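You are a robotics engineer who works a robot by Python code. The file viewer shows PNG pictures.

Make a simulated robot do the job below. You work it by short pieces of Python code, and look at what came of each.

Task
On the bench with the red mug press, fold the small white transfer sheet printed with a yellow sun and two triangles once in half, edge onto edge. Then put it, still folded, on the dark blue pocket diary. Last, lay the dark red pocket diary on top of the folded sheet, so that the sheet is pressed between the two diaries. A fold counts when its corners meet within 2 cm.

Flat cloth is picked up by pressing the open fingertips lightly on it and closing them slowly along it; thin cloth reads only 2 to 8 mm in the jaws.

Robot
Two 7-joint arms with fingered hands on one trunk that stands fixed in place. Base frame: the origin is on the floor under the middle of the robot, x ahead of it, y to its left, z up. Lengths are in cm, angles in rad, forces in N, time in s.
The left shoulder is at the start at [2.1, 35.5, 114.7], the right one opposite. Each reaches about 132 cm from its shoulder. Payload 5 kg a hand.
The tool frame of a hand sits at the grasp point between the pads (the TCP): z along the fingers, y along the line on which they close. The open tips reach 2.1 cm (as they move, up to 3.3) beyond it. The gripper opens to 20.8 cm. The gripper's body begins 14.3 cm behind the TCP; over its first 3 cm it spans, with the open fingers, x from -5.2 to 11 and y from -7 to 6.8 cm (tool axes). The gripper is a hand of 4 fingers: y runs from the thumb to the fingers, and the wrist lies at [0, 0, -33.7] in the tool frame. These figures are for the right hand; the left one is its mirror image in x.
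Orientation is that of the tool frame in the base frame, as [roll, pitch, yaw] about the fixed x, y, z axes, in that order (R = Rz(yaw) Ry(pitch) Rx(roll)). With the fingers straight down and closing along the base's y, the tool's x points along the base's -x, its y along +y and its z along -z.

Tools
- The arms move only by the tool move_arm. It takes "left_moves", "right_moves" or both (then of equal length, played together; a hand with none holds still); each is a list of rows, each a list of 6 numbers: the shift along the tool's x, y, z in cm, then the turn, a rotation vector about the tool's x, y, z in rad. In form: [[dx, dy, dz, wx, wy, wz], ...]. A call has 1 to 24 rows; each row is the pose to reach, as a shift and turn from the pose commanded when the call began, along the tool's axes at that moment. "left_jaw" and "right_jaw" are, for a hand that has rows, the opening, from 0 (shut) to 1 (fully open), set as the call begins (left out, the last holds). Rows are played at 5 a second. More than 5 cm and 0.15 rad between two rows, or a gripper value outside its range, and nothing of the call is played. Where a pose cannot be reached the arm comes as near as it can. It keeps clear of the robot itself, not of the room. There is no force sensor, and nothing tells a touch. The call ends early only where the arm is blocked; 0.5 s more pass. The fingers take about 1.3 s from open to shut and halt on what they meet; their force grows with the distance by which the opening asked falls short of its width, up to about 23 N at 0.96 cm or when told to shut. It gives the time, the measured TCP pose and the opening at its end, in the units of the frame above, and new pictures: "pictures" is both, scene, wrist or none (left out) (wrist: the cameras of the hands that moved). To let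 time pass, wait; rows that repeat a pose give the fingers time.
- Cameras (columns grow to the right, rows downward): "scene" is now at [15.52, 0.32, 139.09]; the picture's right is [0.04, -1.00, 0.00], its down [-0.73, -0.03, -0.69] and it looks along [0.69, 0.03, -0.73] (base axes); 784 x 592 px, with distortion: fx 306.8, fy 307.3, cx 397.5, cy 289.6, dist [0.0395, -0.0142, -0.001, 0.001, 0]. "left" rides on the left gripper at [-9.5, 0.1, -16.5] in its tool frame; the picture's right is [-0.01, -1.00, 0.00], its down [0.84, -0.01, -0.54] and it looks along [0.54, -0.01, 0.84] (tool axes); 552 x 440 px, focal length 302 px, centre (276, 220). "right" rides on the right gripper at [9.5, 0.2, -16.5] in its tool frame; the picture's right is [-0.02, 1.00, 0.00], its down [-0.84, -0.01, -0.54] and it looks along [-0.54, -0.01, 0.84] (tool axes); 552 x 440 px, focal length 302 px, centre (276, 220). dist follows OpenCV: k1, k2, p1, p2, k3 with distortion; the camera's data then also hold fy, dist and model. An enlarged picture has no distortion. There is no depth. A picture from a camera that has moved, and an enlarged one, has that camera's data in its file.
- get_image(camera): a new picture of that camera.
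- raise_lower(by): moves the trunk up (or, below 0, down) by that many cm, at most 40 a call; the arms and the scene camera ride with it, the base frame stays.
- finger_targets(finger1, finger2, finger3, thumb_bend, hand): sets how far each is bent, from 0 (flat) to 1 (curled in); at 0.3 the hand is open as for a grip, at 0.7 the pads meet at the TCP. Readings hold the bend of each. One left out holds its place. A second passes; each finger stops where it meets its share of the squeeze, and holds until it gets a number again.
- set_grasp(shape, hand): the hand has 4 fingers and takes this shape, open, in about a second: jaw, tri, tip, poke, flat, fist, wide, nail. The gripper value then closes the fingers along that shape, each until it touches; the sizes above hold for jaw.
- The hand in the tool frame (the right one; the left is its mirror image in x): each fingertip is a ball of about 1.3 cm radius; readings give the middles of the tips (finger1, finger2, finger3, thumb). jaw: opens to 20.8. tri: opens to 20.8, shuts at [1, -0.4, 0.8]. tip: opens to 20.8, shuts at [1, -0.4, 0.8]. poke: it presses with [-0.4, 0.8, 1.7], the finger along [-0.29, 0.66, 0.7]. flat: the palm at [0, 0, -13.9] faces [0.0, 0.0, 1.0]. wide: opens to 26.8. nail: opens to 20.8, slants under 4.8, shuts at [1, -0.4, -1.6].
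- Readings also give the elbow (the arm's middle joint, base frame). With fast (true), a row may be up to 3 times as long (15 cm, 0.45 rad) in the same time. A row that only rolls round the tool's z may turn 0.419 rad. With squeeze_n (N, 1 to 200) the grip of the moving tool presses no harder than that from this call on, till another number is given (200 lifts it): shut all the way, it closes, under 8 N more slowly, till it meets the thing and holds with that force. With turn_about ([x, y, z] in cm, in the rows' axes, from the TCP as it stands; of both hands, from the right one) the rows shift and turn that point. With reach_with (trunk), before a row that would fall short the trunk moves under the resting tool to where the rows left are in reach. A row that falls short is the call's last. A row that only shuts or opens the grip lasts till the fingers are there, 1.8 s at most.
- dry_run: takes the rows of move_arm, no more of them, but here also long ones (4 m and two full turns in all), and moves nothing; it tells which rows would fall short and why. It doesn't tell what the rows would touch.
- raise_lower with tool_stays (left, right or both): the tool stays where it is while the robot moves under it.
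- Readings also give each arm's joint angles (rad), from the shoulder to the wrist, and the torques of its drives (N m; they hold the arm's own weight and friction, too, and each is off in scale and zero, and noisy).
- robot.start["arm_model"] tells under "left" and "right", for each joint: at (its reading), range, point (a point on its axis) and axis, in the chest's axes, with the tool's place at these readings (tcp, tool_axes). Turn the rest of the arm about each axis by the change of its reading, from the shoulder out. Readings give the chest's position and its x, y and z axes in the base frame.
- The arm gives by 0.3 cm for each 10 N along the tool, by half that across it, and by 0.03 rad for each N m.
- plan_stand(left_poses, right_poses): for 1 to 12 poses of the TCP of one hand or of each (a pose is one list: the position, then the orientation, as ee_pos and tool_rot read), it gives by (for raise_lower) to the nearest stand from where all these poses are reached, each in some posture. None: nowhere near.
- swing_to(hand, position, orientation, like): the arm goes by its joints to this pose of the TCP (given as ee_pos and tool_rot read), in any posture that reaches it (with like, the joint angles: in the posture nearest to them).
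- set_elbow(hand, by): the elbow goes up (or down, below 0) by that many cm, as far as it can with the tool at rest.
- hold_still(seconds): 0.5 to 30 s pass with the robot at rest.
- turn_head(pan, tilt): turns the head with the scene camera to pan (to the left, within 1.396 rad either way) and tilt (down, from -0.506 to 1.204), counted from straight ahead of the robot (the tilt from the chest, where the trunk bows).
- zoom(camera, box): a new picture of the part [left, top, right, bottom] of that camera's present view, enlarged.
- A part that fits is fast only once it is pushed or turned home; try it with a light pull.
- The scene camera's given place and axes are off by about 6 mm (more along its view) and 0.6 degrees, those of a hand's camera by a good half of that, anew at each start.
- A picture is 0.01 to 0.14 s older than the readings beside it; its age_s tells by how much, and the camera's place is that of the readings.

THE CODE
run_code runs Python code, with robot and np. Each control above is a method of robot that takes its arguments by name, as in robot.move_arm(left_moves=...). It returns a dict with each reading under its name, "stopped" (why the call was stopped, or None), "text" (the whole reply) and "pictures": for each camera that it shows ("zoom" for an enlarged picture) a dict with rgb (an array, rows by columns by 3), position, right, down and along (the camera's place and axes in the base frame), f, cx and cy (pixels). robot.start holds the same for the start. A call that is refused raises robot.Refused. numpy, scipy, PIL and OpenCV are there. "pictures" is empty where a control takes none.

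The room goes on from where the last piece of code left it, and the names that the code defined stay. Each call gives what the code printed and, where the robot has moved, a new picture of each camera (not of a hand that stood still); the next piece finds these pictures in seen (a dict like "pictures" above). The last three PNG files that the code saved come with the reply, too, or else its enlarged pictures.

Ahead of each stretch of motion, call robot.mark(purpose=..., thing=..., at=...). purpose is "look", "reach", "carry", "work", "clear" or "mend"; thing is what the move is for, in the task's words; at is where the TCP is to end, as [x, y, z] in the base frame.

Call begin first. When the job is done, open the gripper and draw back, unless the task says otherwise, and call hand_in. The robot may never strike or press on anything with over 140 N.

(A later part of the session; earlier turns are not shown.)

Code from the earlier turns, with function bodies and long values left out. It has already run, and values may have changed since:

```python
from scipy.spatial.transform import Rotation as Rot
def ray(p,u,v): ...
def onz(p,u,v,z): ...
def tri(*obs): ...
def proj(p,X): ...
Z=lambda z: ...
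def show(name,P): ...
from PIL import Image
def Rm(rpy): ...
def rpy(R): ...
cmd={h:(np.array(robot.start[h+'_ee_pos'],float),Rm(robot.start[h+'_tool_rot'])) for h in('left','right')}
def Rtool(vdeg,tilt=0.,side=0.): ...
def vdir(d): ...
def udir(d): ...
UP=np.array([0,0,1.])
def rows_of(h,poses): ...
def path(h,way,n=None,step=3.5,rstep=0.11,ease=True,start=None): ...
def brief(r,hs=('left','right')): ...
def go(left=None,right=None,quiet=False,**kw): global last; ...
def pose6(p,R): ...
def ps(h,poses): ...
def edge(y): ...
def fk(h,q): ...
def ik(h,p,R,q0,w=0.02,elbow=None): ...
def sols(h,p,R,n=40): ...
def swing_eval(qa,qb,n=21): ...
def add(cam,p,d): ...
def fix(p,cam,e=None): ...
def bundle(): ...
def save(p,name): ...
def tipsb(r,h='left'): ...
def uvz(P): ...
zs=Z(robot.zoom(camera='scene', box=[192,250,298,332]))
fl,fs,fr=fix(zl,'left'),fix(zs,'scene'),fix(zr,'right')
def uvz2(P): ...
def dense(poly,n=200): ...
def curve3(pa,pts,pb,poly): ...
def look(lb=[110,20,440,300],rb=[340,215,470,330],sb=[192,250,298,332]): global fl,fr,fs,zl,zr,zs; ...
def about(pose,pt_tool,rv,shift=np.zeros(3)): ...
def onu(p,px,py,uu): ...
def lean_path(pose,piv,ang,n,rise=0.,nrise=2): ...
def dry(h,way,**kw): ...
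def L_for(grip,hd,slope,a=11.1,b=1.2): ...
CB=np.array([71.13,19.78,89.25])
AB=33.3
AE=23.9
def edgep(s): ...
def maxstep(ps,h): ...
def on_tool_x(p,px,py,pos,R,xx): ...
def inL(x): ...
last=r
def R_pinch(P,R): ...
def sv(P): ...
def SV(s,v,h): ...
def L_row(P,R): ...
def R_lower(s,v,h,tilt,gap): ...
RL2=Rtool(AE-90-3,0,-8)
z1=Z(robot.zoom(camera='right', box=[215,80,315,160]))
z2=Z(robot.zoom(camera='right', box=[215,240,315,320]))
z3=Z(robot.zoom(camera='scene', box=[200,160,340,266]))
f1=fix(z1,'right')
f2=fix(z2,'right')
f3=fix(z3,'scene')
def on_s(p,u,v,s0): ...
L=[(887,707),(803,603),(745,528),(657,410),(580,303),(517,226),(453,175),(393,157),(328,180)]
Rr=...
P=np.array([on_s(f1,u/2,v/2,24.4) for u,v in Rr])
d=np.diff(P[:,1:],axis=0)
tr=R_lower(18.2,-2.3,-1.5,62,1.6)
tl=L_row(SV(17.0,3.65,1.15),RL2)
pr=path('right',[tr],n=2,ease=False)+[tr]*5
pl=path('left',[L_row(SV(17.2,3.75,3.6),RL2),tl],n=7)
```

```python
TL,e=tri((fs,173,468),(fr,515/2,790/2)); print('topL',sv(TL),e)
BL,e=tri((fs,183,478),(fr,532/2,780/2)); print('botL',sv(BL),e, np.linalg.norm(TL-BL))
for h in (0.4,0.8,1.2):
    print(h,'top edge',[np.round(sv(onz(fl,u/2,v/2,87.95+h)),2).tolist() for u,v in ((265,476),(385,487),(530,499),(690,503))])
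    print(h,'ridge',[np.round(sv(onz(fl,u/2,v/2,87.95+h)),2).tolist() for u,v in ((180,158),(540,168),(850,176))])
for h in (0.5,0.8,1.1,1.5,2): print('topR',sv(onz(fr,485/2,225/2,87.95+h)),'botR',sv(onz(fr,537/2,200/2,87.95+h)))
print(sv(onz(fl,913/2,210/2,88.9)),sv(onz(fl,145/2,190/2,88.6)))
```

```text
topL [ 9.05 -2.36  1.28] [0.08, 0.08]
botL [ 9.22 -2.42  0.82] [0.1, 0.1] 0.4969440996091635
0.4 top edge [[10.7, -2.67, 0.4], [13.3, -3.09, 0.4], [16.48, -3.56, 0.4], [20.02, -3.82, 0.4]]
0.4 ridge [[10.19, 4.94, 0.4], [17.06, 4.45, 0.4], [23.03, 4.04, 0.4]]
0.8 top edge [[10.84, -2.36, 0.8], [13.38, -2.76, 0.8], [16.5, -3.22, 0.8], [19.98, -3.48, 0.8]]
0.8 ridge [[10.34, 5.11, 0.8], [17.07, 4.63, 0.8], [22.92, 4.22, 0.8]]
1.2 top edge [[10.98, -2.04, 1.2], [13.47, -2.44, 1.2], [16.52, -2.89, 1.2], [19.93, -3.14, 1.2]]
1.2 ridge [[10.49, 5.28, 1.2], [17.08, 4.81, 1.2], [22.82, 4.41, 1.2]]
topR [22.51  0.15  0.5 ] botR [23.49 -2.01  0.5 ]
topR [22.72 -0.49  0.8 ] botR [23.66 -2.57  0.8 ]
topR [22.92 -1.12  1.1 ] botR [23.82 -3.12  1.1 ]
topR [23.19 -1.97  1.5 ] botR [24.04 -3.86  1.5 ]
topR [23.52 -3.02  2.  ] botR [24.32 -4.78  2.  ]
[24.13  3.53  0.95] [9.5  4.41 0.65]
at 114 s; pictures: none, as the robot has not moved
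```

```python
tr=R_lower(18.2,-2.2,-0.65,62,0.0)
print(dry('right',[tr]))
pr=path('right',[tr],n=2,ease=False)+[tr]*2
robot.mark(purpose='reach',thing='transfer sheet',at=tr[0].tolist())
r=go(right=pr,right_jaw=0.0,squeeze_n=15)
print(np.array([sv(p) for p in tipsb(last,'right')]))
look(lb=[130,170,420,400],rb=[170,60,400,340],sb=[285,270,395,353])
```

```text
every row is in reach
t 115.6 stopped None
right pos [53.82  9.77 89.05] err [ 0.06 -0.11  0.22] rerr [7. 5. 0.] open 0.0 bend [0.7, 0.7, 0.69, 0.7]
  tips [[2.94, 1.26, 0.88], [-2.87, 1.06, 1.04], [-2.9, -1.33, 0.99], [3.0, -1.14, 0.93]] 
  tips base [[55.18, 7.15, 87.53], [53.06, 12.57, 87.62], [54.02, 13.03, 89.76], [56.26, 7.57, 89.64]]
  q [2.105, -0.091, -2.161, 2.402, -2.613, 1.457, 2.431] tq [39.69, 8.56, 7.14, -9.69, -1.36, 1.81, -0.05] elbow [46.51, -27.83, 138.56]
[[21.27 -2.12 -0.42]
 [15.46 -1.86 -0.33]
 [15.43 -0.8   1.81]
 [21.33 -0.96  1.69]]
at 116 s; pictures: scene, right, a.png, b.png, c.png
```

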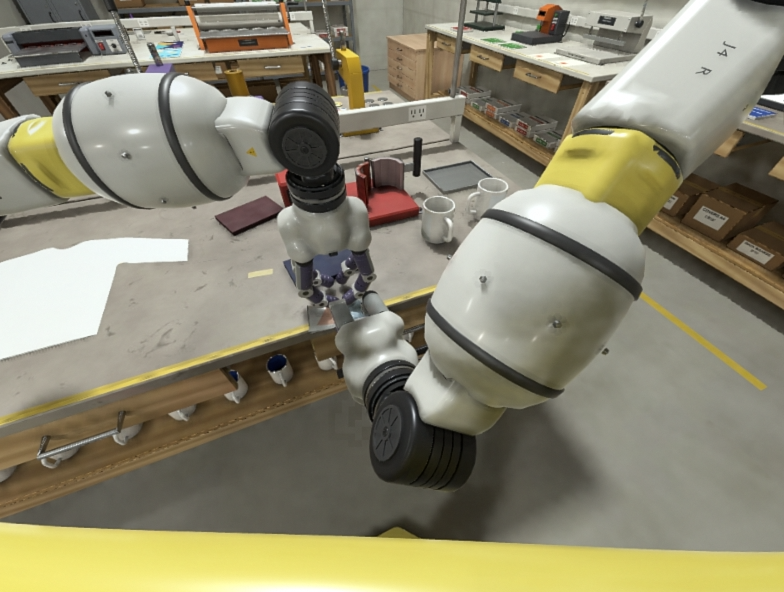

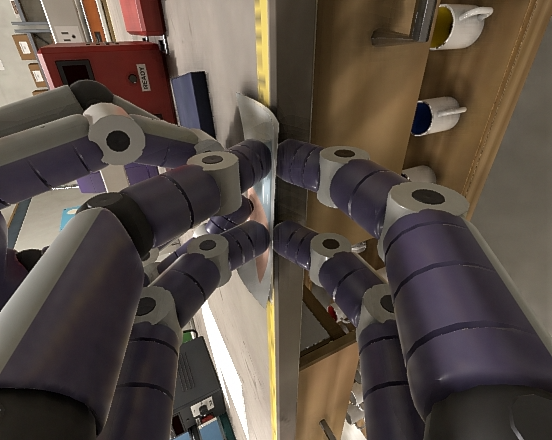

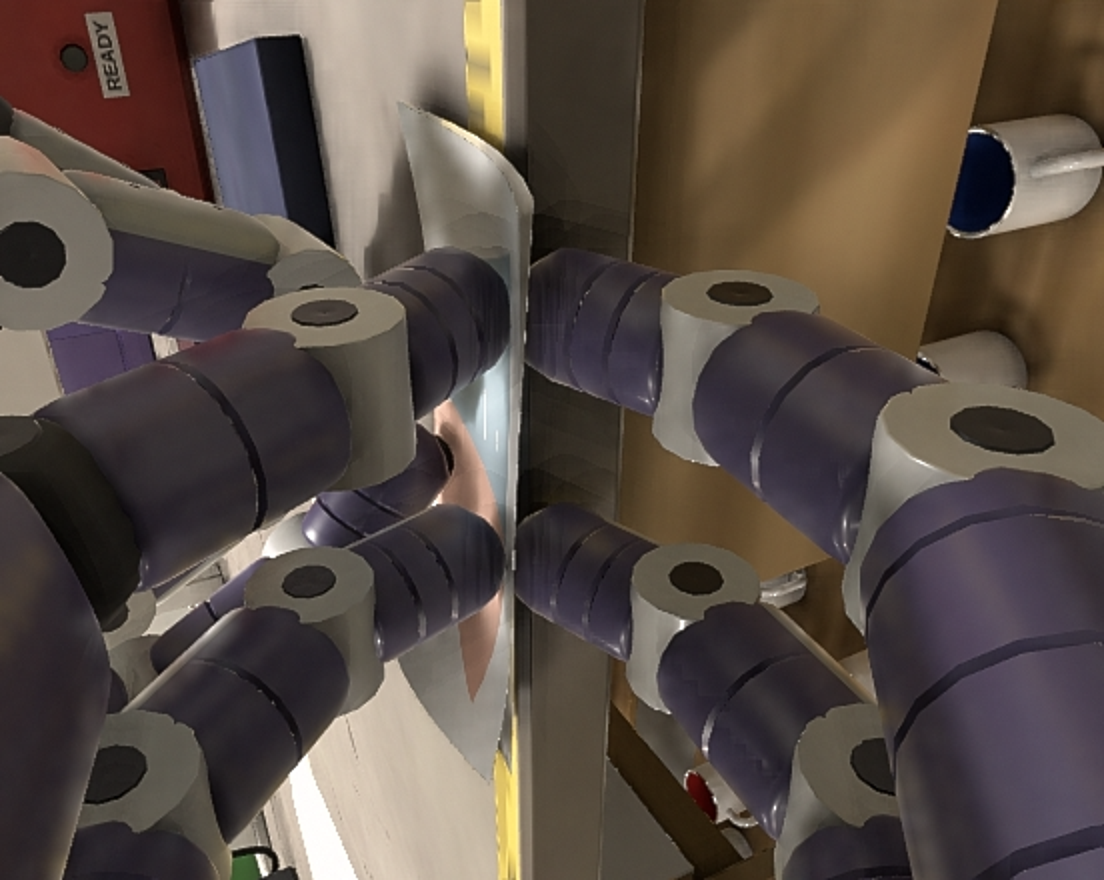

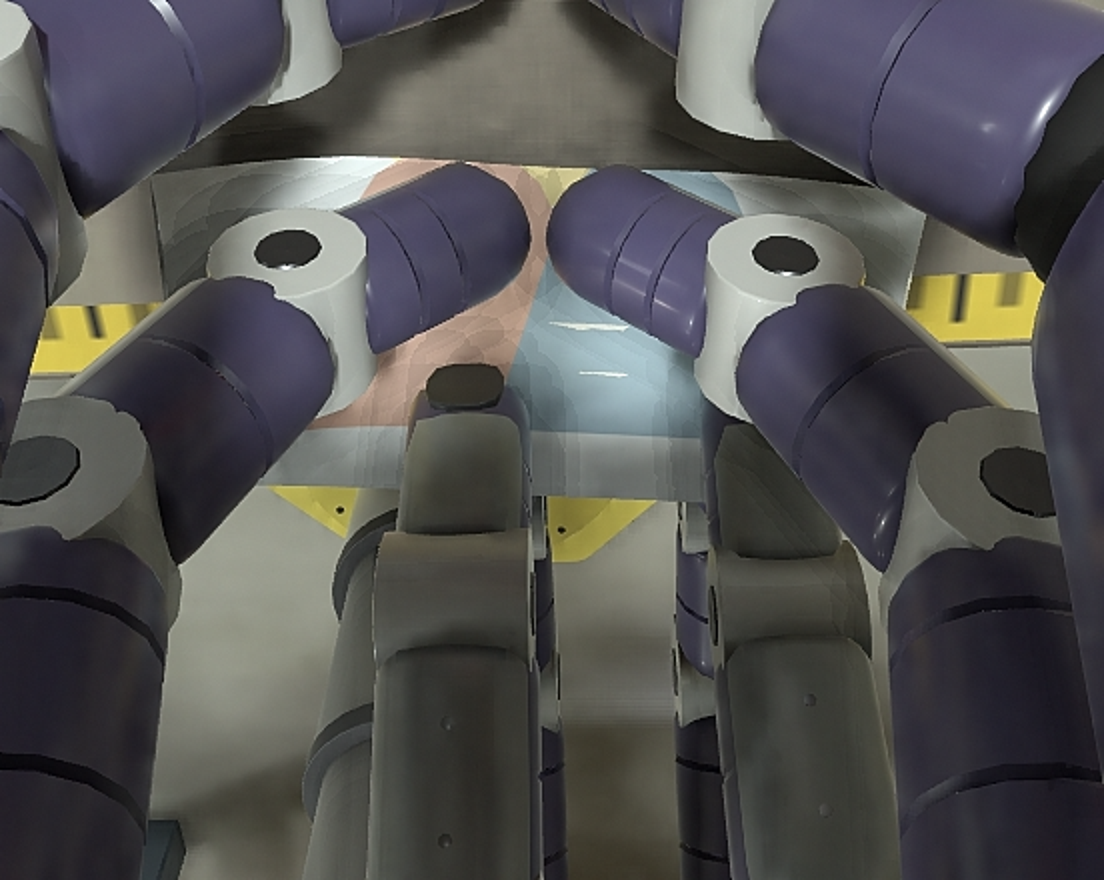

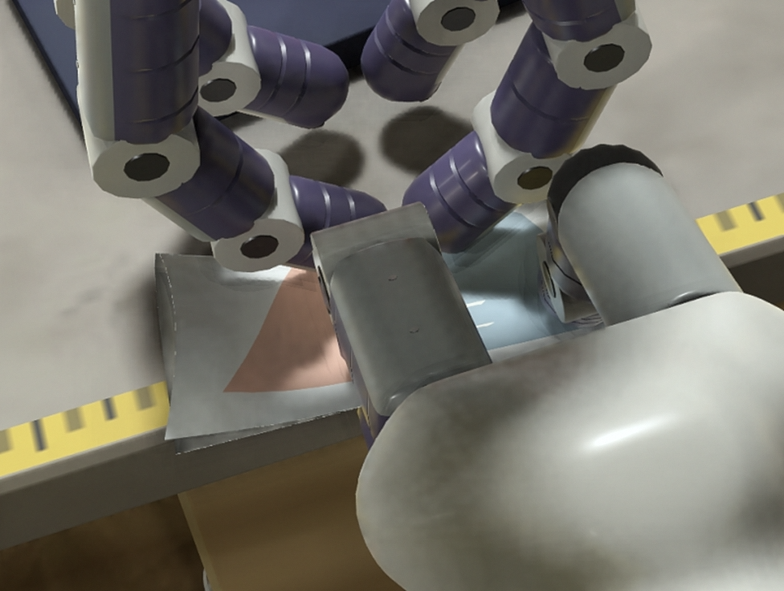

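```python
pl0=fix(robot.get_image(camera='left')['pictures']['left'],'left')
zz=Z(robot.zoom(camera='left',box=[110,0,420,150])); fz=fix(zz,'left'); Image.fromarray(zz['rgb']).resize((zz['rgb'].shape[1]*2,zz['rgb'].shape[0]*2)).save('b.png'); print(zz['rgb'].shape)
NLc=onz(pl0,138,131,89.25); NRc=onz(pl0,399,73,89.25); print(NLc,NRc,np.linalg.norm(NLc-NRc),np.degrees(np.arctan2(*(NRc-NLc)[1::-1]))+90)
CBv=np.array(CB,float)
def DD(s,v,h): return CBv+s*udir(AB)+(v-5.5)*vdir(AB)+h*UP
def dd(P):
    d=np.array(P)-CBv; return np.array([d@udir(AB),d@vdir(AB)+5.5,d[2]])
print(dd(NLc),dd(NRc))
def Rp(P,head,tilt):
    R=Rtool(head,tilt); return (P-R[:,2]*0.82,R)
from scipy.interpolate import PchipInterpolator
def timed(h,keys,n,start=None):
    """keys: [(row,(p,R)),..]; smooth path with rest at both ends"""
    W=[(0,start or cmd[h])]+list(keys)
    if W[-1][0]<n: W.append((n,W[-1][1]))
    t=np.array([w[0] for w in W],float); P=np.array([w[1][0] for w in W]); R0=W[0][1][1]
    rv=np.array([Rot.from_matrix(w[1][1]@R0.T).as_rotvec() for w in W])
    t=np.r_[-1,t,n+1]; X=np.c_[P,rv]; X=np.r_[X[:1],X,X[-1:]]
    Y=PchipInterpolator(t,X)(np.arange(1,n+1))
    return [(y[:3],Rot.from_rotvec(y[3:]).as_matrix()@R0) for y in Y]
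RLd=Rtool(AB-90,0,-8)
n=17
kl=[(3,L_row(SV(17,3.9,4.6),RL2)),(7,L_row(SV(17.2,6.8,9.0),Rtool(AE-90+1,0,-8))),(13,L_row(DD(0,6.9,7.0),RLd)),(17,L_row(DD(0,7.9,4.4),RLd))]
kr=[(1,cmd['right']),(4,Rp(SV(18.2,-1.9,2.6),AE,62)),(7.5,Rp(SV(18.2,1.0,6.4),AE+3,62)),(13,Rp(DD(1.1,2.0,5.0),AB+4,61)),(17,Rp(DD(1.1,3.3,3.0),AB+4,61))]
pl=timed('left',kl,n); pr=timed('right',kr,n)
print(maxstep(pl,'left'),maxstep(pr,'right'))
print(dry('left',pl)); print(dry('right',pr))
for a,b in zip(pl,pr):
    A=a[0]+a[1]@np.array([2.9,0,.85]); B=b[0]+b[1][:,2]*.82
    print(sv(A),sv(B))
```

```text
(440, 552, 3)
[61.99 23.59 89.25] [70.76 10.24 89.25] 15.972514766556982 33.28970253135354
[-8.2  -0.05  0.  ] [ 7.77 -0.05  0.  ]
(np.float64(2.675257149673624), 0.0324974339783731) (np.float64(3.12762299901748), 0.044495984820511515)
every row is in reach
every row is in reach
[17.    3.68  1.79] [18.2  -1.59  0.5 ]
[17.    3.77  3.21] [18.2  -1.67  0.85]
[17.   3.9  4.6] [18.2  -1.82  1.68]
[17.03  4.24  5.92] [18.2 -1.9  2.6]
[17.09  4.9   7.36] [18.2  -1.57  3.79]
[17.15  5.79  8.52] [18.2  -0.72  5.22]
[17.2  6.8  9. ] [18.2   0.4   6.24]
[17.14  8.36  8.98] [18.19  1.78  6.4 ]
[16.94 10.68  8.91] [18.15  4.21  6.39]
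[16.65 13.34  8.81] [18.09  7.3   6.38]
[16.36 15.89  8.67] [18.01 10.42  6.36]
[16.1  17.91  8.5 ] [17.93 12.96  6.33]
[15.96 18.96  8.3 ] [17.85 14.3   6.3 ]
[15.9  19.35  7.78] [17.77 14.81  5.97]
[15.85 19.66  6.9 ] [17.7  15.22  5.28]
[15.81 19.87  6.07] [17.65 15.49  4.61]
[15.8  19.95  5.7 ] [17.63 15.59  4.3 ]
at 116 s; pictures: scene, b.png
```

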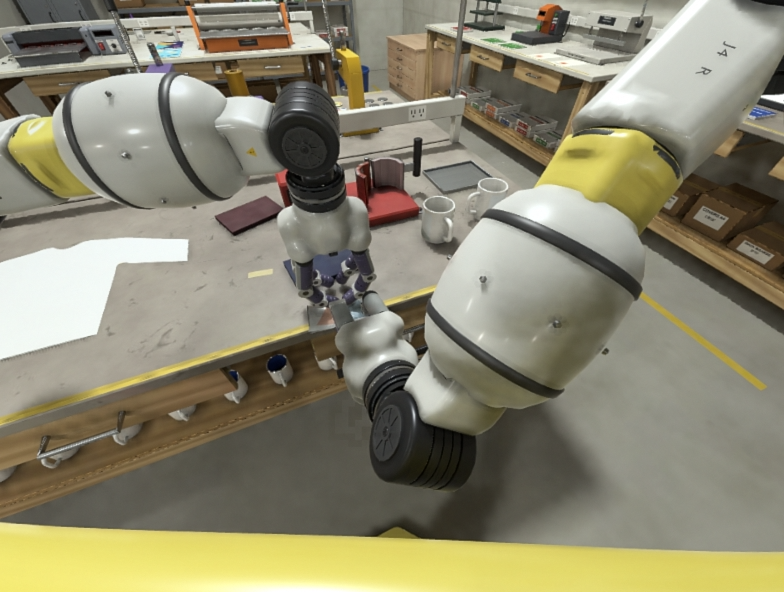

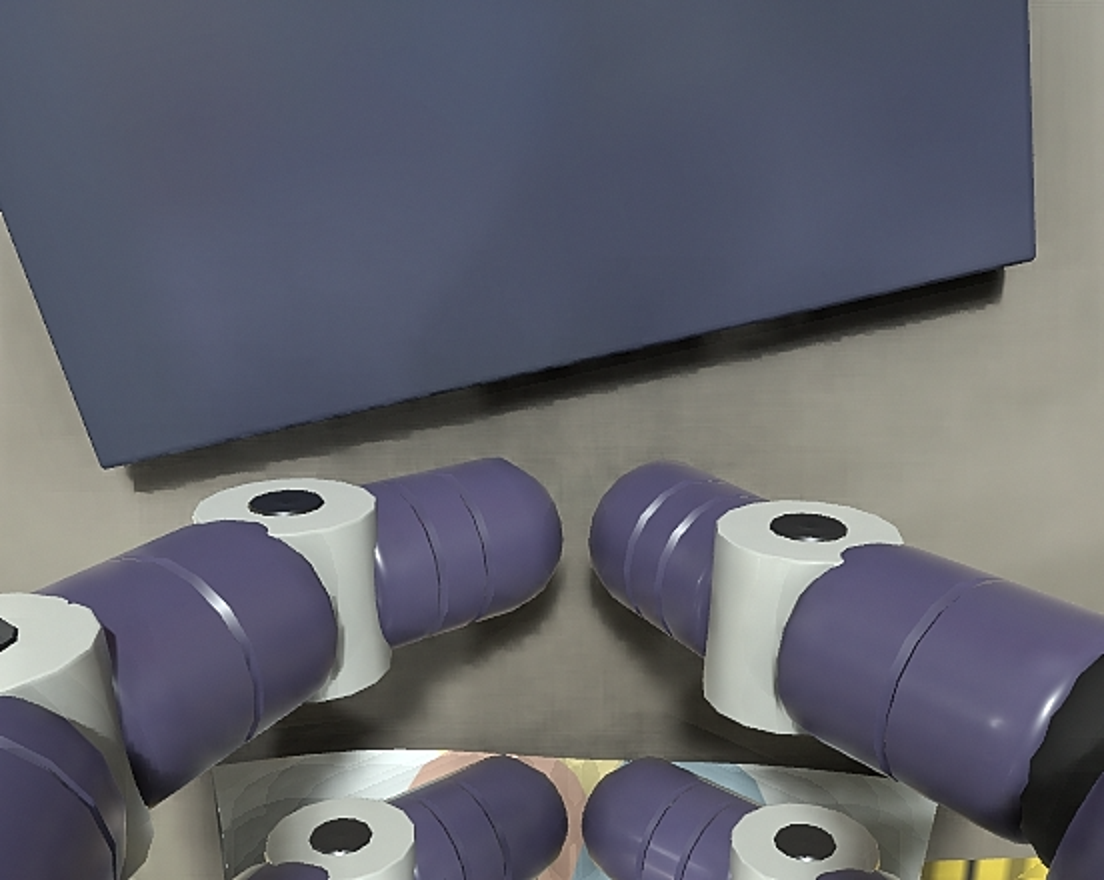

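```python
CBv=np.array(CB,float)-0.15*udir(AB)
kl=[(3,L_row(SV(17,3.9,4.6),RL2)),(7,L_row(SV(17.2,7.0,9.0),Rtool(AE-90+1,0,-8))),(13,L_row(DD(0,7.3,7.0),RLd)),(17,L_row(DD(0,8.0,4.4),RLd))]
kr=[(1,cmd['right']),(4,Rp(SV(18.2,-1.9,2.6),AE,62)),(7.5,Rp(SV(18.2,1.0,6.4),AE+3,62)),(13,Rp(DD(1.1,2.0,5.0),AB+4,61)),(17,Rp(DD(1.1,3.2,3.2),AB+4,61))]
pl=timed('left',kl,n); pr=timed('right',kr,n)
robot.mark(purpose='carry',thing='transfer sheet',at=pr[-1][0].tolist())
r=go(left=pl,right=pr)
print(np.array([dd(p) for p in tipsb(last,'right')]))
print(np.array([dd(p) for p in tipsb(last,'left')]))
look(lb=[130,140,420,372],rb=[150,60,400,340],sb=[275,220,385,303])
```

```text
t 119.7 stopped None
left pos [75.5  22.83 94.94] err [0.06 0.04 0.04] rerr [-1. -0.  1.] open 0.46 bend [0.69, 0.69, 0.69, 0.69]
  tips [[-2.91, 1.47, 0.84], [2.83, 1.51, 0.79], [2.82, -1.46, 0.89], [-2.84, -1.44, 0.82]] 
  tips base [[77.2, 25.7, 94.52], [72.42, 22.62, 93.76], [74.07, 20.15, 93.66], [78.74, 23.23, 94.52]]
  q [1.721, 0.567, -1.508, 1.641, -1.576, 1.716, 0.079] tq [69.51, -2.6, 31.05, -0.12, -1.02, 0.1, 0.02] elbow [46.51, 59.91, 121.7]
right pos [69.19 17.27 93.14] err [ 0.03 -0.02  0.29] rerr [-5.  6. -4.] open 0.0 bend [0.7, 0.7, 0.69, 0.7]
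  tips [[2.85, 1.14, 0.85], [-2.88, 1.13, 0.82], [-2.88, -1.35, 0.9], [3.0, -1.14, 0.93]] 
  tips base [[71.06, 15.1, 91.75], [67.59, 19.66, 91.74], [68.6, 20.44, 93.86], [72.09, 15.71, 93.7]]
  q [2.053, 0.133, -2.128, 2.08, -2.695, 0.908, 1.991] tq [47.95, 5.3, 12.58, -15.44, -1.55, 0.59, 0.16] elbow [48.1, -39.2, 136.68]
[[ 4.02  2.87  2.5 ]
 [-1.69  2.47  2.49]
 [-1.79  3.75  4.61]
 [ 4.08  4.07  4.45]]
[[-1.47 13.83  5.27]
 [-1.51  8.14  4.51]
 [ 1.46  8.16  4.41]
 [ 1.44 13.75  5.27]]
at 120 s; pictures: scene, right, left, a.png, b.png, c.png
```

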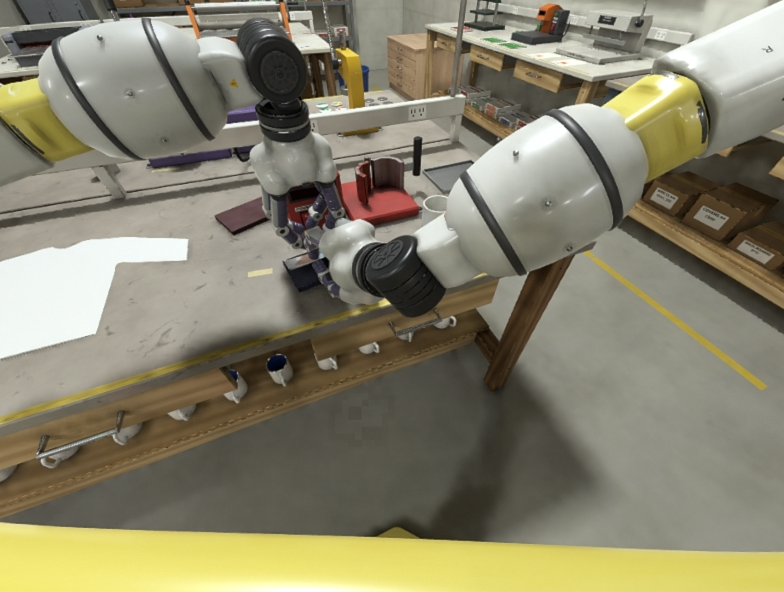

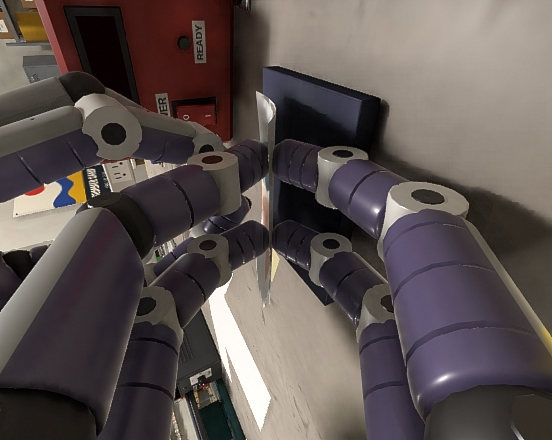

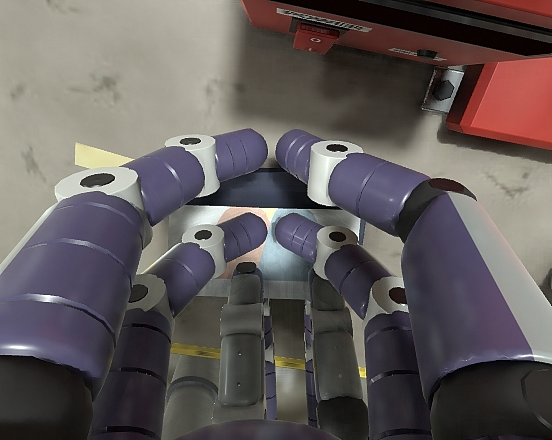

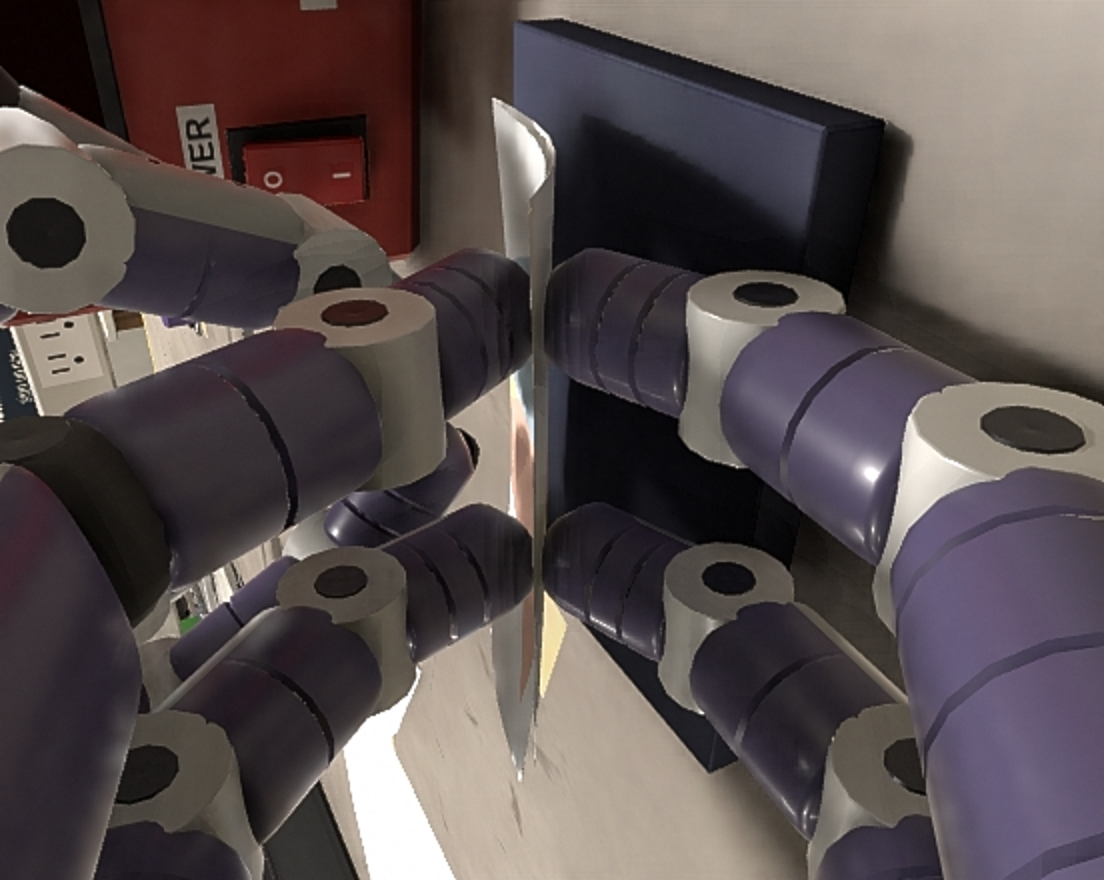

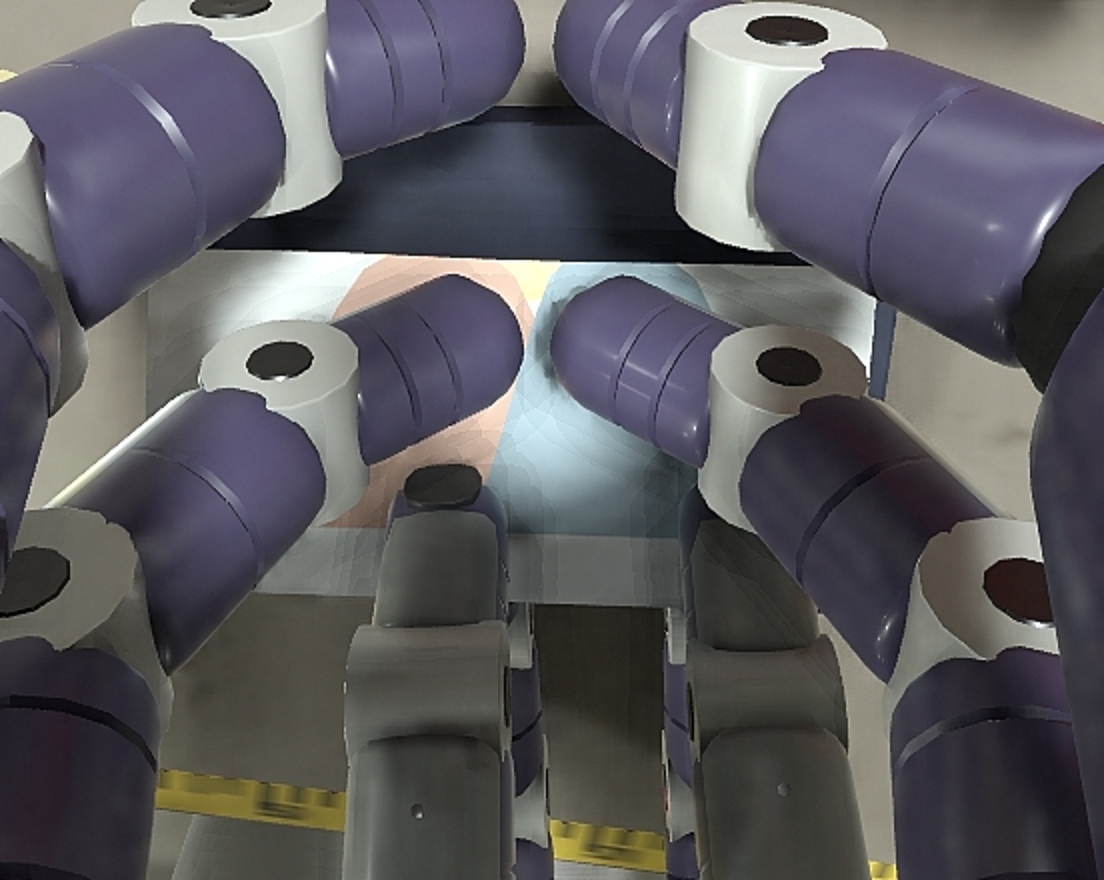

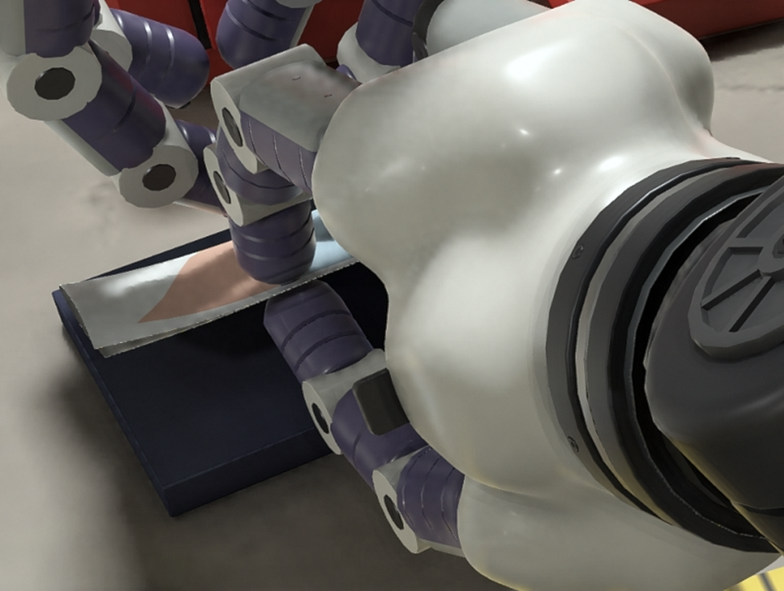

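```python
fl0=fix(seen['left'],'left'); fr0=fix(seen['right'],'right')
X,e=tri((fs,60,286),(fr,492/2,625/2)); print('ridgeL?',dd(X),e)
X,e=tri((fs,100,351),(fr,520/2,778/2)); print('topL',dd(X),e)
X,e=tri((fl,879/2,268/2),(fr,492/2,98/2)); print('ridgeR',dd(X),e)
for h in (0.5,1,1.5,2):
    print(h,[np.round(dd(onz(fl,u/2,v/2,89.25+h)),2).tolist() for u,v in ((205,249),(530,261),(810,266),(147,300),(876,305))], dd(onz(fs,60,286,89.25+h)))
for h in (3.5,4,4.5):
    print(h,'edge',[np.round(dd(onz(fl,u/2,v/2,89.25+h)),2).tolist() for u,v in ((250,594),(600,606))])
print('diary far edge',dd(onz(fl,540/2,106/2,89.25)),'right edge',dd(onz(fl,896/2,310/2,89.25)))
print('diary in right cam',[dd(onz(fr,u/2,v/2,89.25)) for u,v in ((515,22),(826,127),(709,770))])
print('diary in scene',[dd(onz(fs,u,v,89.25)) for u,v in ((52,293),(166,487))])
print('press bottom',[dd(onz(fl0,u,v,87.95)) for u,v in ((253,24),(340,48),(430,66))])
X,e=tri((fl0,293,46),(fr,362/2,200/2)); print('switch',dd(X),e)
print('left cam',dd(fl0['position']))
```

```text
ridgeL? [-8.    7.48  2.82] [0.1, 0.1]
topL [-8.05  2.02  4.54] [0.07, 0.07]
ridgeR [6.7  8.67 2.03] [0.07, 0.07]
0.5 [[-7.31, 8.31, 0.5], [-0.32, 8.12, 0.5], [5.75, 8.08, 0.5], [-8.72, 7.09, 0.5], [7.3, 7.17, 0.5]] [-7.68 10.57  0.5 ]
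1 [[-7.15, 8.52, 1.0], [-0.31, 8.33, 1.0], [5.63, 8.29, 1.0], [-8.53, 7.32, 1.0], [7.14, 7.4, 1.0]] [-7.74  9.94  1.  ]
1.5 [[-6.99, 8.72, 1.5], [-0.3, 8.54, 1.5], [5.5, 8.5, 1.5], [-8.34, 7.55, 1.5], [6.99, 7.63, 1.5]] [-7.8   9.31  1.5 ]
2 [[-6.83, 8.92, 2.0], [-0.29, 8.74, 2.0], [5.38, 8.7, 2.0], [-8.14, 7.78, 2.0], [6.83, 7.85, 2.0]] [-7.87  8.67  2.  ]
3.5 edge [[-6.28, 1.51, 3.5], [1.29, 1.28, 3.5]]
4 edge [[-6.12, 1.91, 4.0], [1.25, 1.69, 4.0]]
4.5 edge [[-5.96, 2.32, 4.5], [1.22, 2.1, 4.5]]
diary far edge [-0.13 11.41  0.  ] right edge [7.93 6.83 0.  ]
diary in right cam [array([ 7.65, 11.45,  0.  ]), array([7.77, 0.35, 0.  ]), array([-8.34,  0.18,  0.  ])]
diary in scene [array([-7.96, 10.99,  0.  ]), array([-7.72,  0.14,  0.  ])]
press bottom [array([-1.51, 21.23, -1.3 ]), array([ 4.68, 19.86, -1.3 ]), array([11.37, 18.81, -1.3 ])]
switch [ 1.1  19.63  1.6 ] [0.07, 0.07]
left cam [ 0.08 17.55 23.42]
at 120 s; pictures: none, as the robot has not moved
```

```python
tq0=np.array(last['left_joint torques'])
tr=Rp(DD(1.7,3.25,2.5),AB+4.3,60)
tl=L_row(DD(0,7.7,1.2),RLd)
n=7
pr=timed('right',[(3,tr)],n); pl=timed('left',[(2,L_row(DD(0,7.9,4.0),RLd)),(7,tl)],n)
print(dry('right',pr),dry('left',pl))
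robot.mark(purpose='carry',thing='transfer sheet',at=tr[0].tolist())
r=go(left=pl,right=pr)
print(np.array([dd(p) for p in tipsb(last,'right')]))
print(np.array([dd(p) for p in tipsb(last,'left')]))
print(np.array(last['left_joint torques'])-tq0)
look(lb=[130,140,420,372],rb=[150,60,400,340],sb=[275,220,385,303])
```

```text
every row is in reach every row is in reach
t 125.0 stopped None
left pos [75.2  22.39 92.56] err [ 0.01 -0.23  0.86] rerr [ 4. 12. -1.] open 0.55 bend [0.69, 0.69, 0.69, 0.69]
  tips [[-2.91, 1.47, 0.84], [2.83, 1.51, 0.79], [2.89, -1.52, 0.8], [-2.84, -1.44, 0.82]] 
  tips base [[76.89, 25.26, 92.09], [72.11, 22.16, 91.41], [73.73, 19.6, 91.4], [78.43, 22.79, 92.12]]
  q [1.689, 0.571, -1.513, 1.649, -1.592, 1.689, 0.084] tq [53.84, -4.36, 21.7, 1.95, -0.01, 0.37, 0.05] elbow [46.62, 59.65, 120.11]
right pos [69.49 16.85 92.84] err [-0.05  0.03  0.68] rerr [-12.   5.  -8.] open 0.0 bend [0.7, 0.7, 0.69, 0.7]
  tips [[2.95, 1.06, 0.7], [-2.88, 1.13, 0.82], [-2.88, -1.35, 0.9], [3.01, -1.2, 0.97]] 
  tips base [[71.34, 14.54, 91.6], [67.84, 19.2, 91.42], [68.89, 20.03, 93.52], [72.47, 15.35, 93.4]]
  q [2.058, 0.138, -2.135, 2.068, -2.67, 0.874, 1.965] tq [47.21, 4.88, 10.5, -15.66, -0.84, 0.73, 0.07] elbow [47.87, -39.37, 136.62]
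[[ 4.65  2.8   2.35]
 [-1.17  2.44  2.17]
 [-1.29  3.76  4.27]
 [ 4.59  4.19  4.15]]
[[-1.27 13.33  2.84]
 [-1.3   7.63  2.16]
 [ 1.73  7.57  2.15]
 [ 1.64 13.26  2.87]]
[-15.67  -1.76  -9.35   2.07   1.01   0.27   0.03]
at 125 s; pictures: scene, right, left, a.png, b.png, c.png
```

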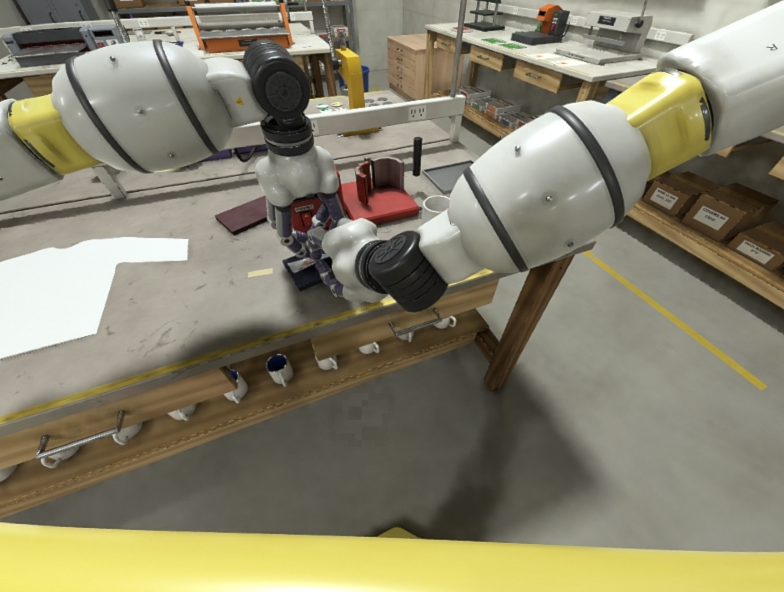

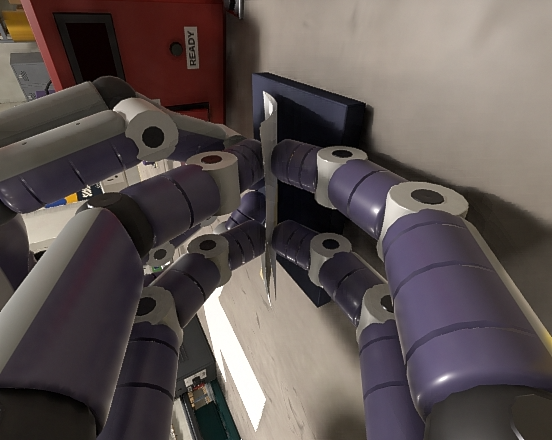

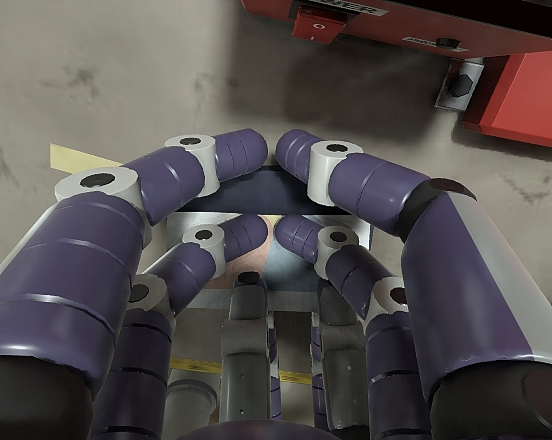

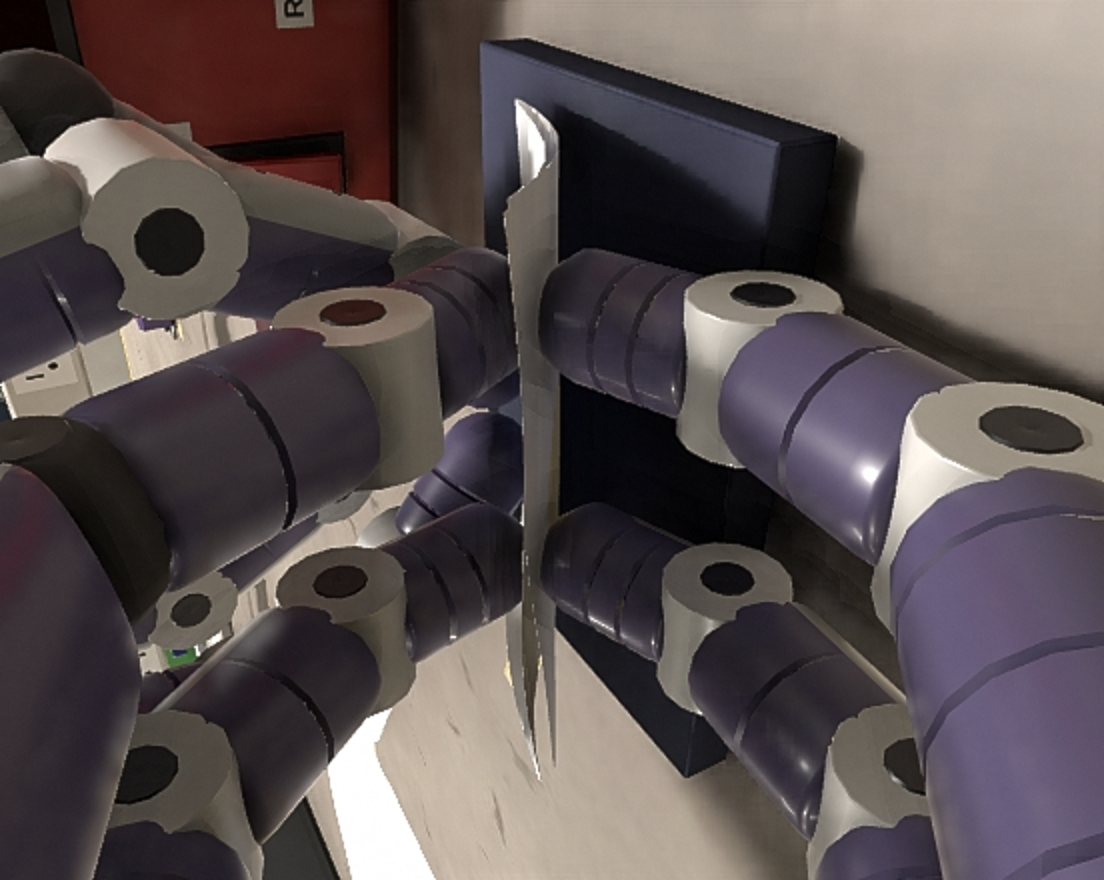

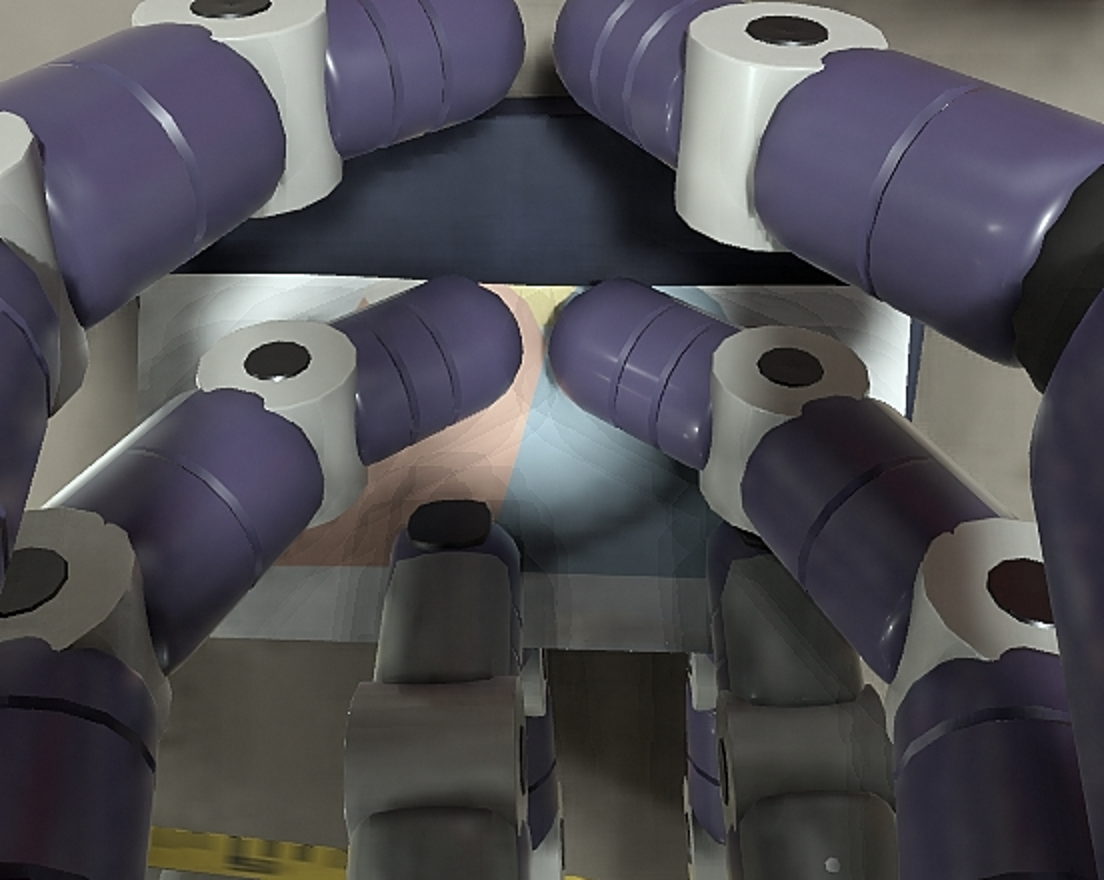

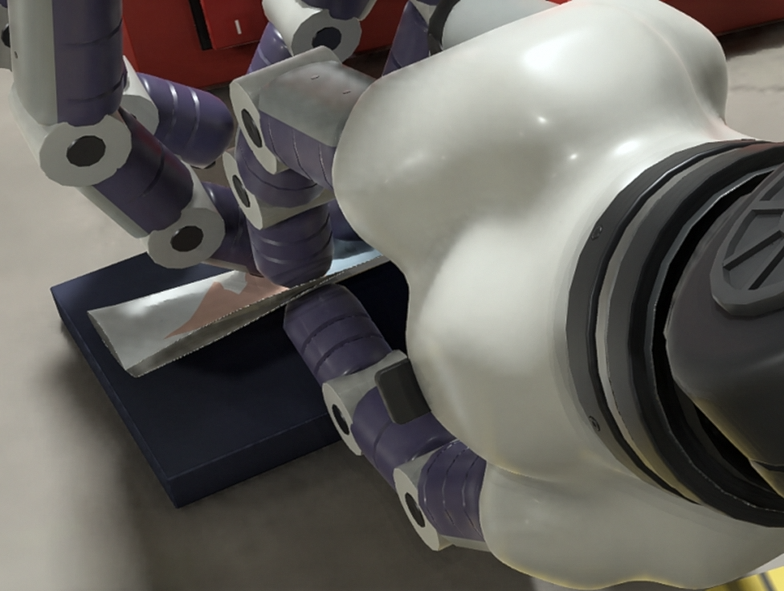

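```python
X,e=tri((fs,171,478),(fr,686/2,777/2)); print('NL top',dd(X),e)
print('scene',[dd(onz(fs,u,v,z)) for u,v,z in ((51,288,89.25),(171,478,89.25),(178,506,87.95))])
for z in (89.25,89.55,89.85):
    print(z,'right',[dd(onz(fr,u/2,v/2,z)) for u,v in ((482,42),(780,145),(686,777))],'scene',[dd(onz(fs,u,v,z)) for u,v in ((51,288),(171,478))],'left far',dd(onz(fl,540/2,98/2,z)))
print('right bottom',[dd(onz(fr,u/2,v/2,87.95)) for u,v in ((526,39),(837,136))])
def height_of(p,top,bot,z0=87.95):
    B=onz(p,*bot,z0); o,d=ray(p,*top); t=((B-o)[:2]@d[:2])/(d[:2]@d[:2]); return (o+d*t)[2]-z0
print(height_of(fr,(780/2,145/2),(837/2,136/2)),height_of(fr,(482/2,42/2),(526/2,39/2)),height_of(fs,(171,478),(178,506)))
print(last['text'])
```

```text
NL top [-7.55 -0.04  0.51] [0.05, 0.05]
scene [array([-7.93, 11.29,  0.  ]), array([-7.48,  0.43,  0.  ]), array([-7.54,  0.49, -1.3 ])]
89.25 right [array([ 7.55, 12.23,  0.  ]), array([7.84, 1.03, 0.  ]), array([-8.49,  0.54,  0.  ])] scene [array([-7.93, 11.29,  0.  ]), array([-7.48,  0.43,  0.  ])] left far [ 0.16 11.83  0.  ]
89.55 right [array([ 7.66, 11.63,  0.3 ]), array([7.95, 0.72, 0.3 ]), array([-7.97,  0.24,  0.3 ])] scene [array([-7.97, 10.91,  0.3 ]), array([-7.52,  0.12,  0.3 ])] left far [ 0.16 11.91  0.3 ]
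89.85 right [array([ 7.78, 11.04,  0.6 ]), array([8.07, 0.41, 0.6 ]), array([-7.45, -0.06,  0.6 ])] scene [array([-8.  , 10.53,  0.6 ]), array([-7.56, -0.2 ,  0.6 ])] left far [ 0.16 11.99  0.6 ]
right bottom [array([ 7.53, 12.26, -1.3 ]), array([ 7.86,  1.01, -1.3 ])]
1.3268764787669483 1.2797950618340934 1.2552219675315541
clock: 125.0
left_ee_pos: [75.2, 22.39, 92.56]
left_tool_rot: [-3.137, 0.128, -2.559]
left_opening: 0.55
left_shape: jaw
left_bend: [0.69, 0.69, 0.69, 0.69]
left_fingertips: [[-2.91, 1.47, 0.84], [2.83, 1.51, 0.79], [2.89, -1.52, 0.8], [-2.84, -1.44, 0.82]]
left_joint angles: [1.689, 0.571, -1.513, 1.649, -1.592, 1.689, 0.084]
left_joint torques: [53.84, -4.36, 21.7, 1.95, -0.01, 0.37, 0.05]
left_elbow: [46.62, 59.65, 120.11]
right_ee_pos: [69.49, 16.85, 92.84]
right_tool_rot: [-2.106, -0.009, -0.915]
right_opening: 0.0
right_shape: jaw
right_bend: [0.7, 0.7, 0.69, 0.7]
right_fingertips: [[2.95, 1.06, 0.7], [-2.88, 1.13, 0.82], [-2.88, -1.35, 0.9], [3.01, -1.2, 0.97]]
right_joint angles: [2.058, 0.138, -2.135, 2.068, -2.67, 0.874, 1.965]
right_joint torques: [47.21, 4.88, 10.5, -15.66, -0.84, 0.73, 0.07]
right_elbow: [47.87, -39.37, 136.62]
left joints allow a turn about the tool's z of: [2.967, -2.793]
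right joints allow a turn about the tool's z of: [2.269, -5.411]
trunk travel left (down, up): [-52.5, 9.6]
chest position: [0.05, -0.05, 114.85]
chest axes: [[1.0, 0.0, -0.0017], [0.0, 1.0, 0.0003], [0.0017, -0.0003, 1.0]]
head pan, tilt: [0.038, 0.813]
at 125 s; pictures: none, as the robot has not moved
```

```python
fl1=fix(seen['left'],'left'); fr1=fix(seen['right'],'right')
for n_,a,b,z in (('patch FL',(76,143),(50,143),87.95),('patch NL',(75,165),(51,168),87.95),('bolt',(444,90),(460,84),88.6)):
    print(n_,dd(onz(fl0,*a,z)),dd(onz(fl1,*b,z)),dd(onz(fl1,*b,z+0.4)))
print('far edge',dd(onz(fl,540/2,112/2,89.25)))
for n_,a,b in (('lamp',(184,44),(176,50)),):
    for F,q in ((fr0,a),(fr1,b)):
        o,d=ray(F,*q); A=dd(o); B=dd(o+d)-A; print(n_,A+B*(19.2-A[1])/B[1])
zz=Z(robot.zoom(camera='scene',box=[235,235,335,310])); save(zz,'c.png'); fz=fix(zz,'scene')
print(zz['position'],zs['position'])
```

```text
patch FL [-15.91  12.91  -1.3 ] [-15.98  12.97  -1.3 ] [-15.69  13.05  -0.9 ]
patch NL [-16.46  11.11  -1.3 ] [-16.47  11.11  -1.3 ] [-16.17  11.22  -0.9 ]
bolt [12.46 17.22 -0.65] [12.43 17.29 -0.65] [12.2  17.29 -0.25]
far edge [ 0.16 11.56  0.  ]
lamp [ 8.52 19.2   3.87]
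lamp [ 8.47 19.2   4.  ]
[ 15.37   0.29 139.17] [ 15.37   0.29 139.17]
at 128 s; pictures: c.png
```

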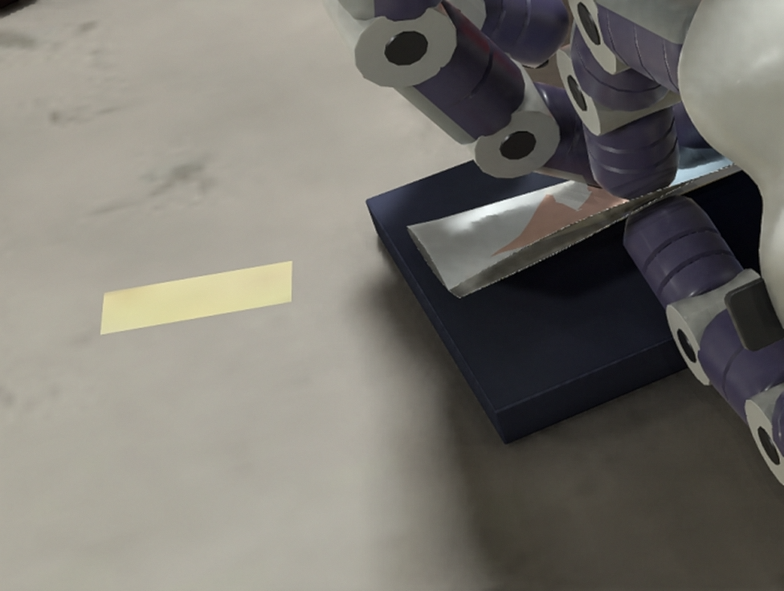

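```python
def campic(pos,rot,like,likepos,likerot):
    R0=Rm(likerot); R1=Rm(rot); T=R1@R0.T; q=dict(like)
    q['position']=np.array(pos)+T@(np.array(like['position'])-np.array(likepos))
    for k in('right','down','along'): q[k]=T@np.array(like[k])
    return q
p101=campic([62.42,17.83,97.79],[3.139,0.138,-2.723],fl1,last['left_ee_pos'],last['left_tool_rot'])
print('patch NL @101',dd(onz(p101,70,10,87.95)),'NR',dd(onz(p101,144,22,87.95)))
X,e=tri((p101,70,10),(fl1,51,168)); print('tri patch NL',dd(X),e)
X,e=tri((fz,101,333),(fl1,51,168)); print('tri patch NL scene',dd(X),e)
print('scene patch',[dd(onz(fz,u,v,87.95)) for u,v in ((101,333),(104,293),(292,302),(291,261))])
print('scene diary',[dd(onz(fz,u,v,z)) for u,v,z in ((366,201,89.25),(498,413,89.25),(506,443,87.95))])
a=Z(robot.zoom(camera='right',box=[230,55,400,190])); Image.fromarray(a['rgb']).resize((1104,880)).save('a.png'); fa=fix(a,'right')
b=Z(robot.zoom(camera='left',box=[190,130,370,274])); Image.fromarray(b['rgb']).resize((1104,880)).save('b.png'); fb=fix(b,'left')
```

```text
patch NL @101 [-16.55  11.21  -1.3 ] NR [-11.23   9.63  -1.3 ]
tri patch NL [-16.42  11.15  -1.16] [0.05, 0.05]
tri patch NL scene [-16.42  11.12  -1.26] [0.01, 0.01]
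scene patch [array([-16.41,  11.16,  -1.3 ]), array([-15.91,  12.9 ,  -1.3 ]), array([-11.14,   9.51,  -1.3 ]), array([-10.64,  11.35,  -1.3 ])]
scene diary [array([-7.97, 11.26,  0.  ]), array([-7.55,  0.34,  0.  ]), array([-7.6 ,  0.43, -1.3 ])]
at 130 s; pictures: a.png, b.png
```

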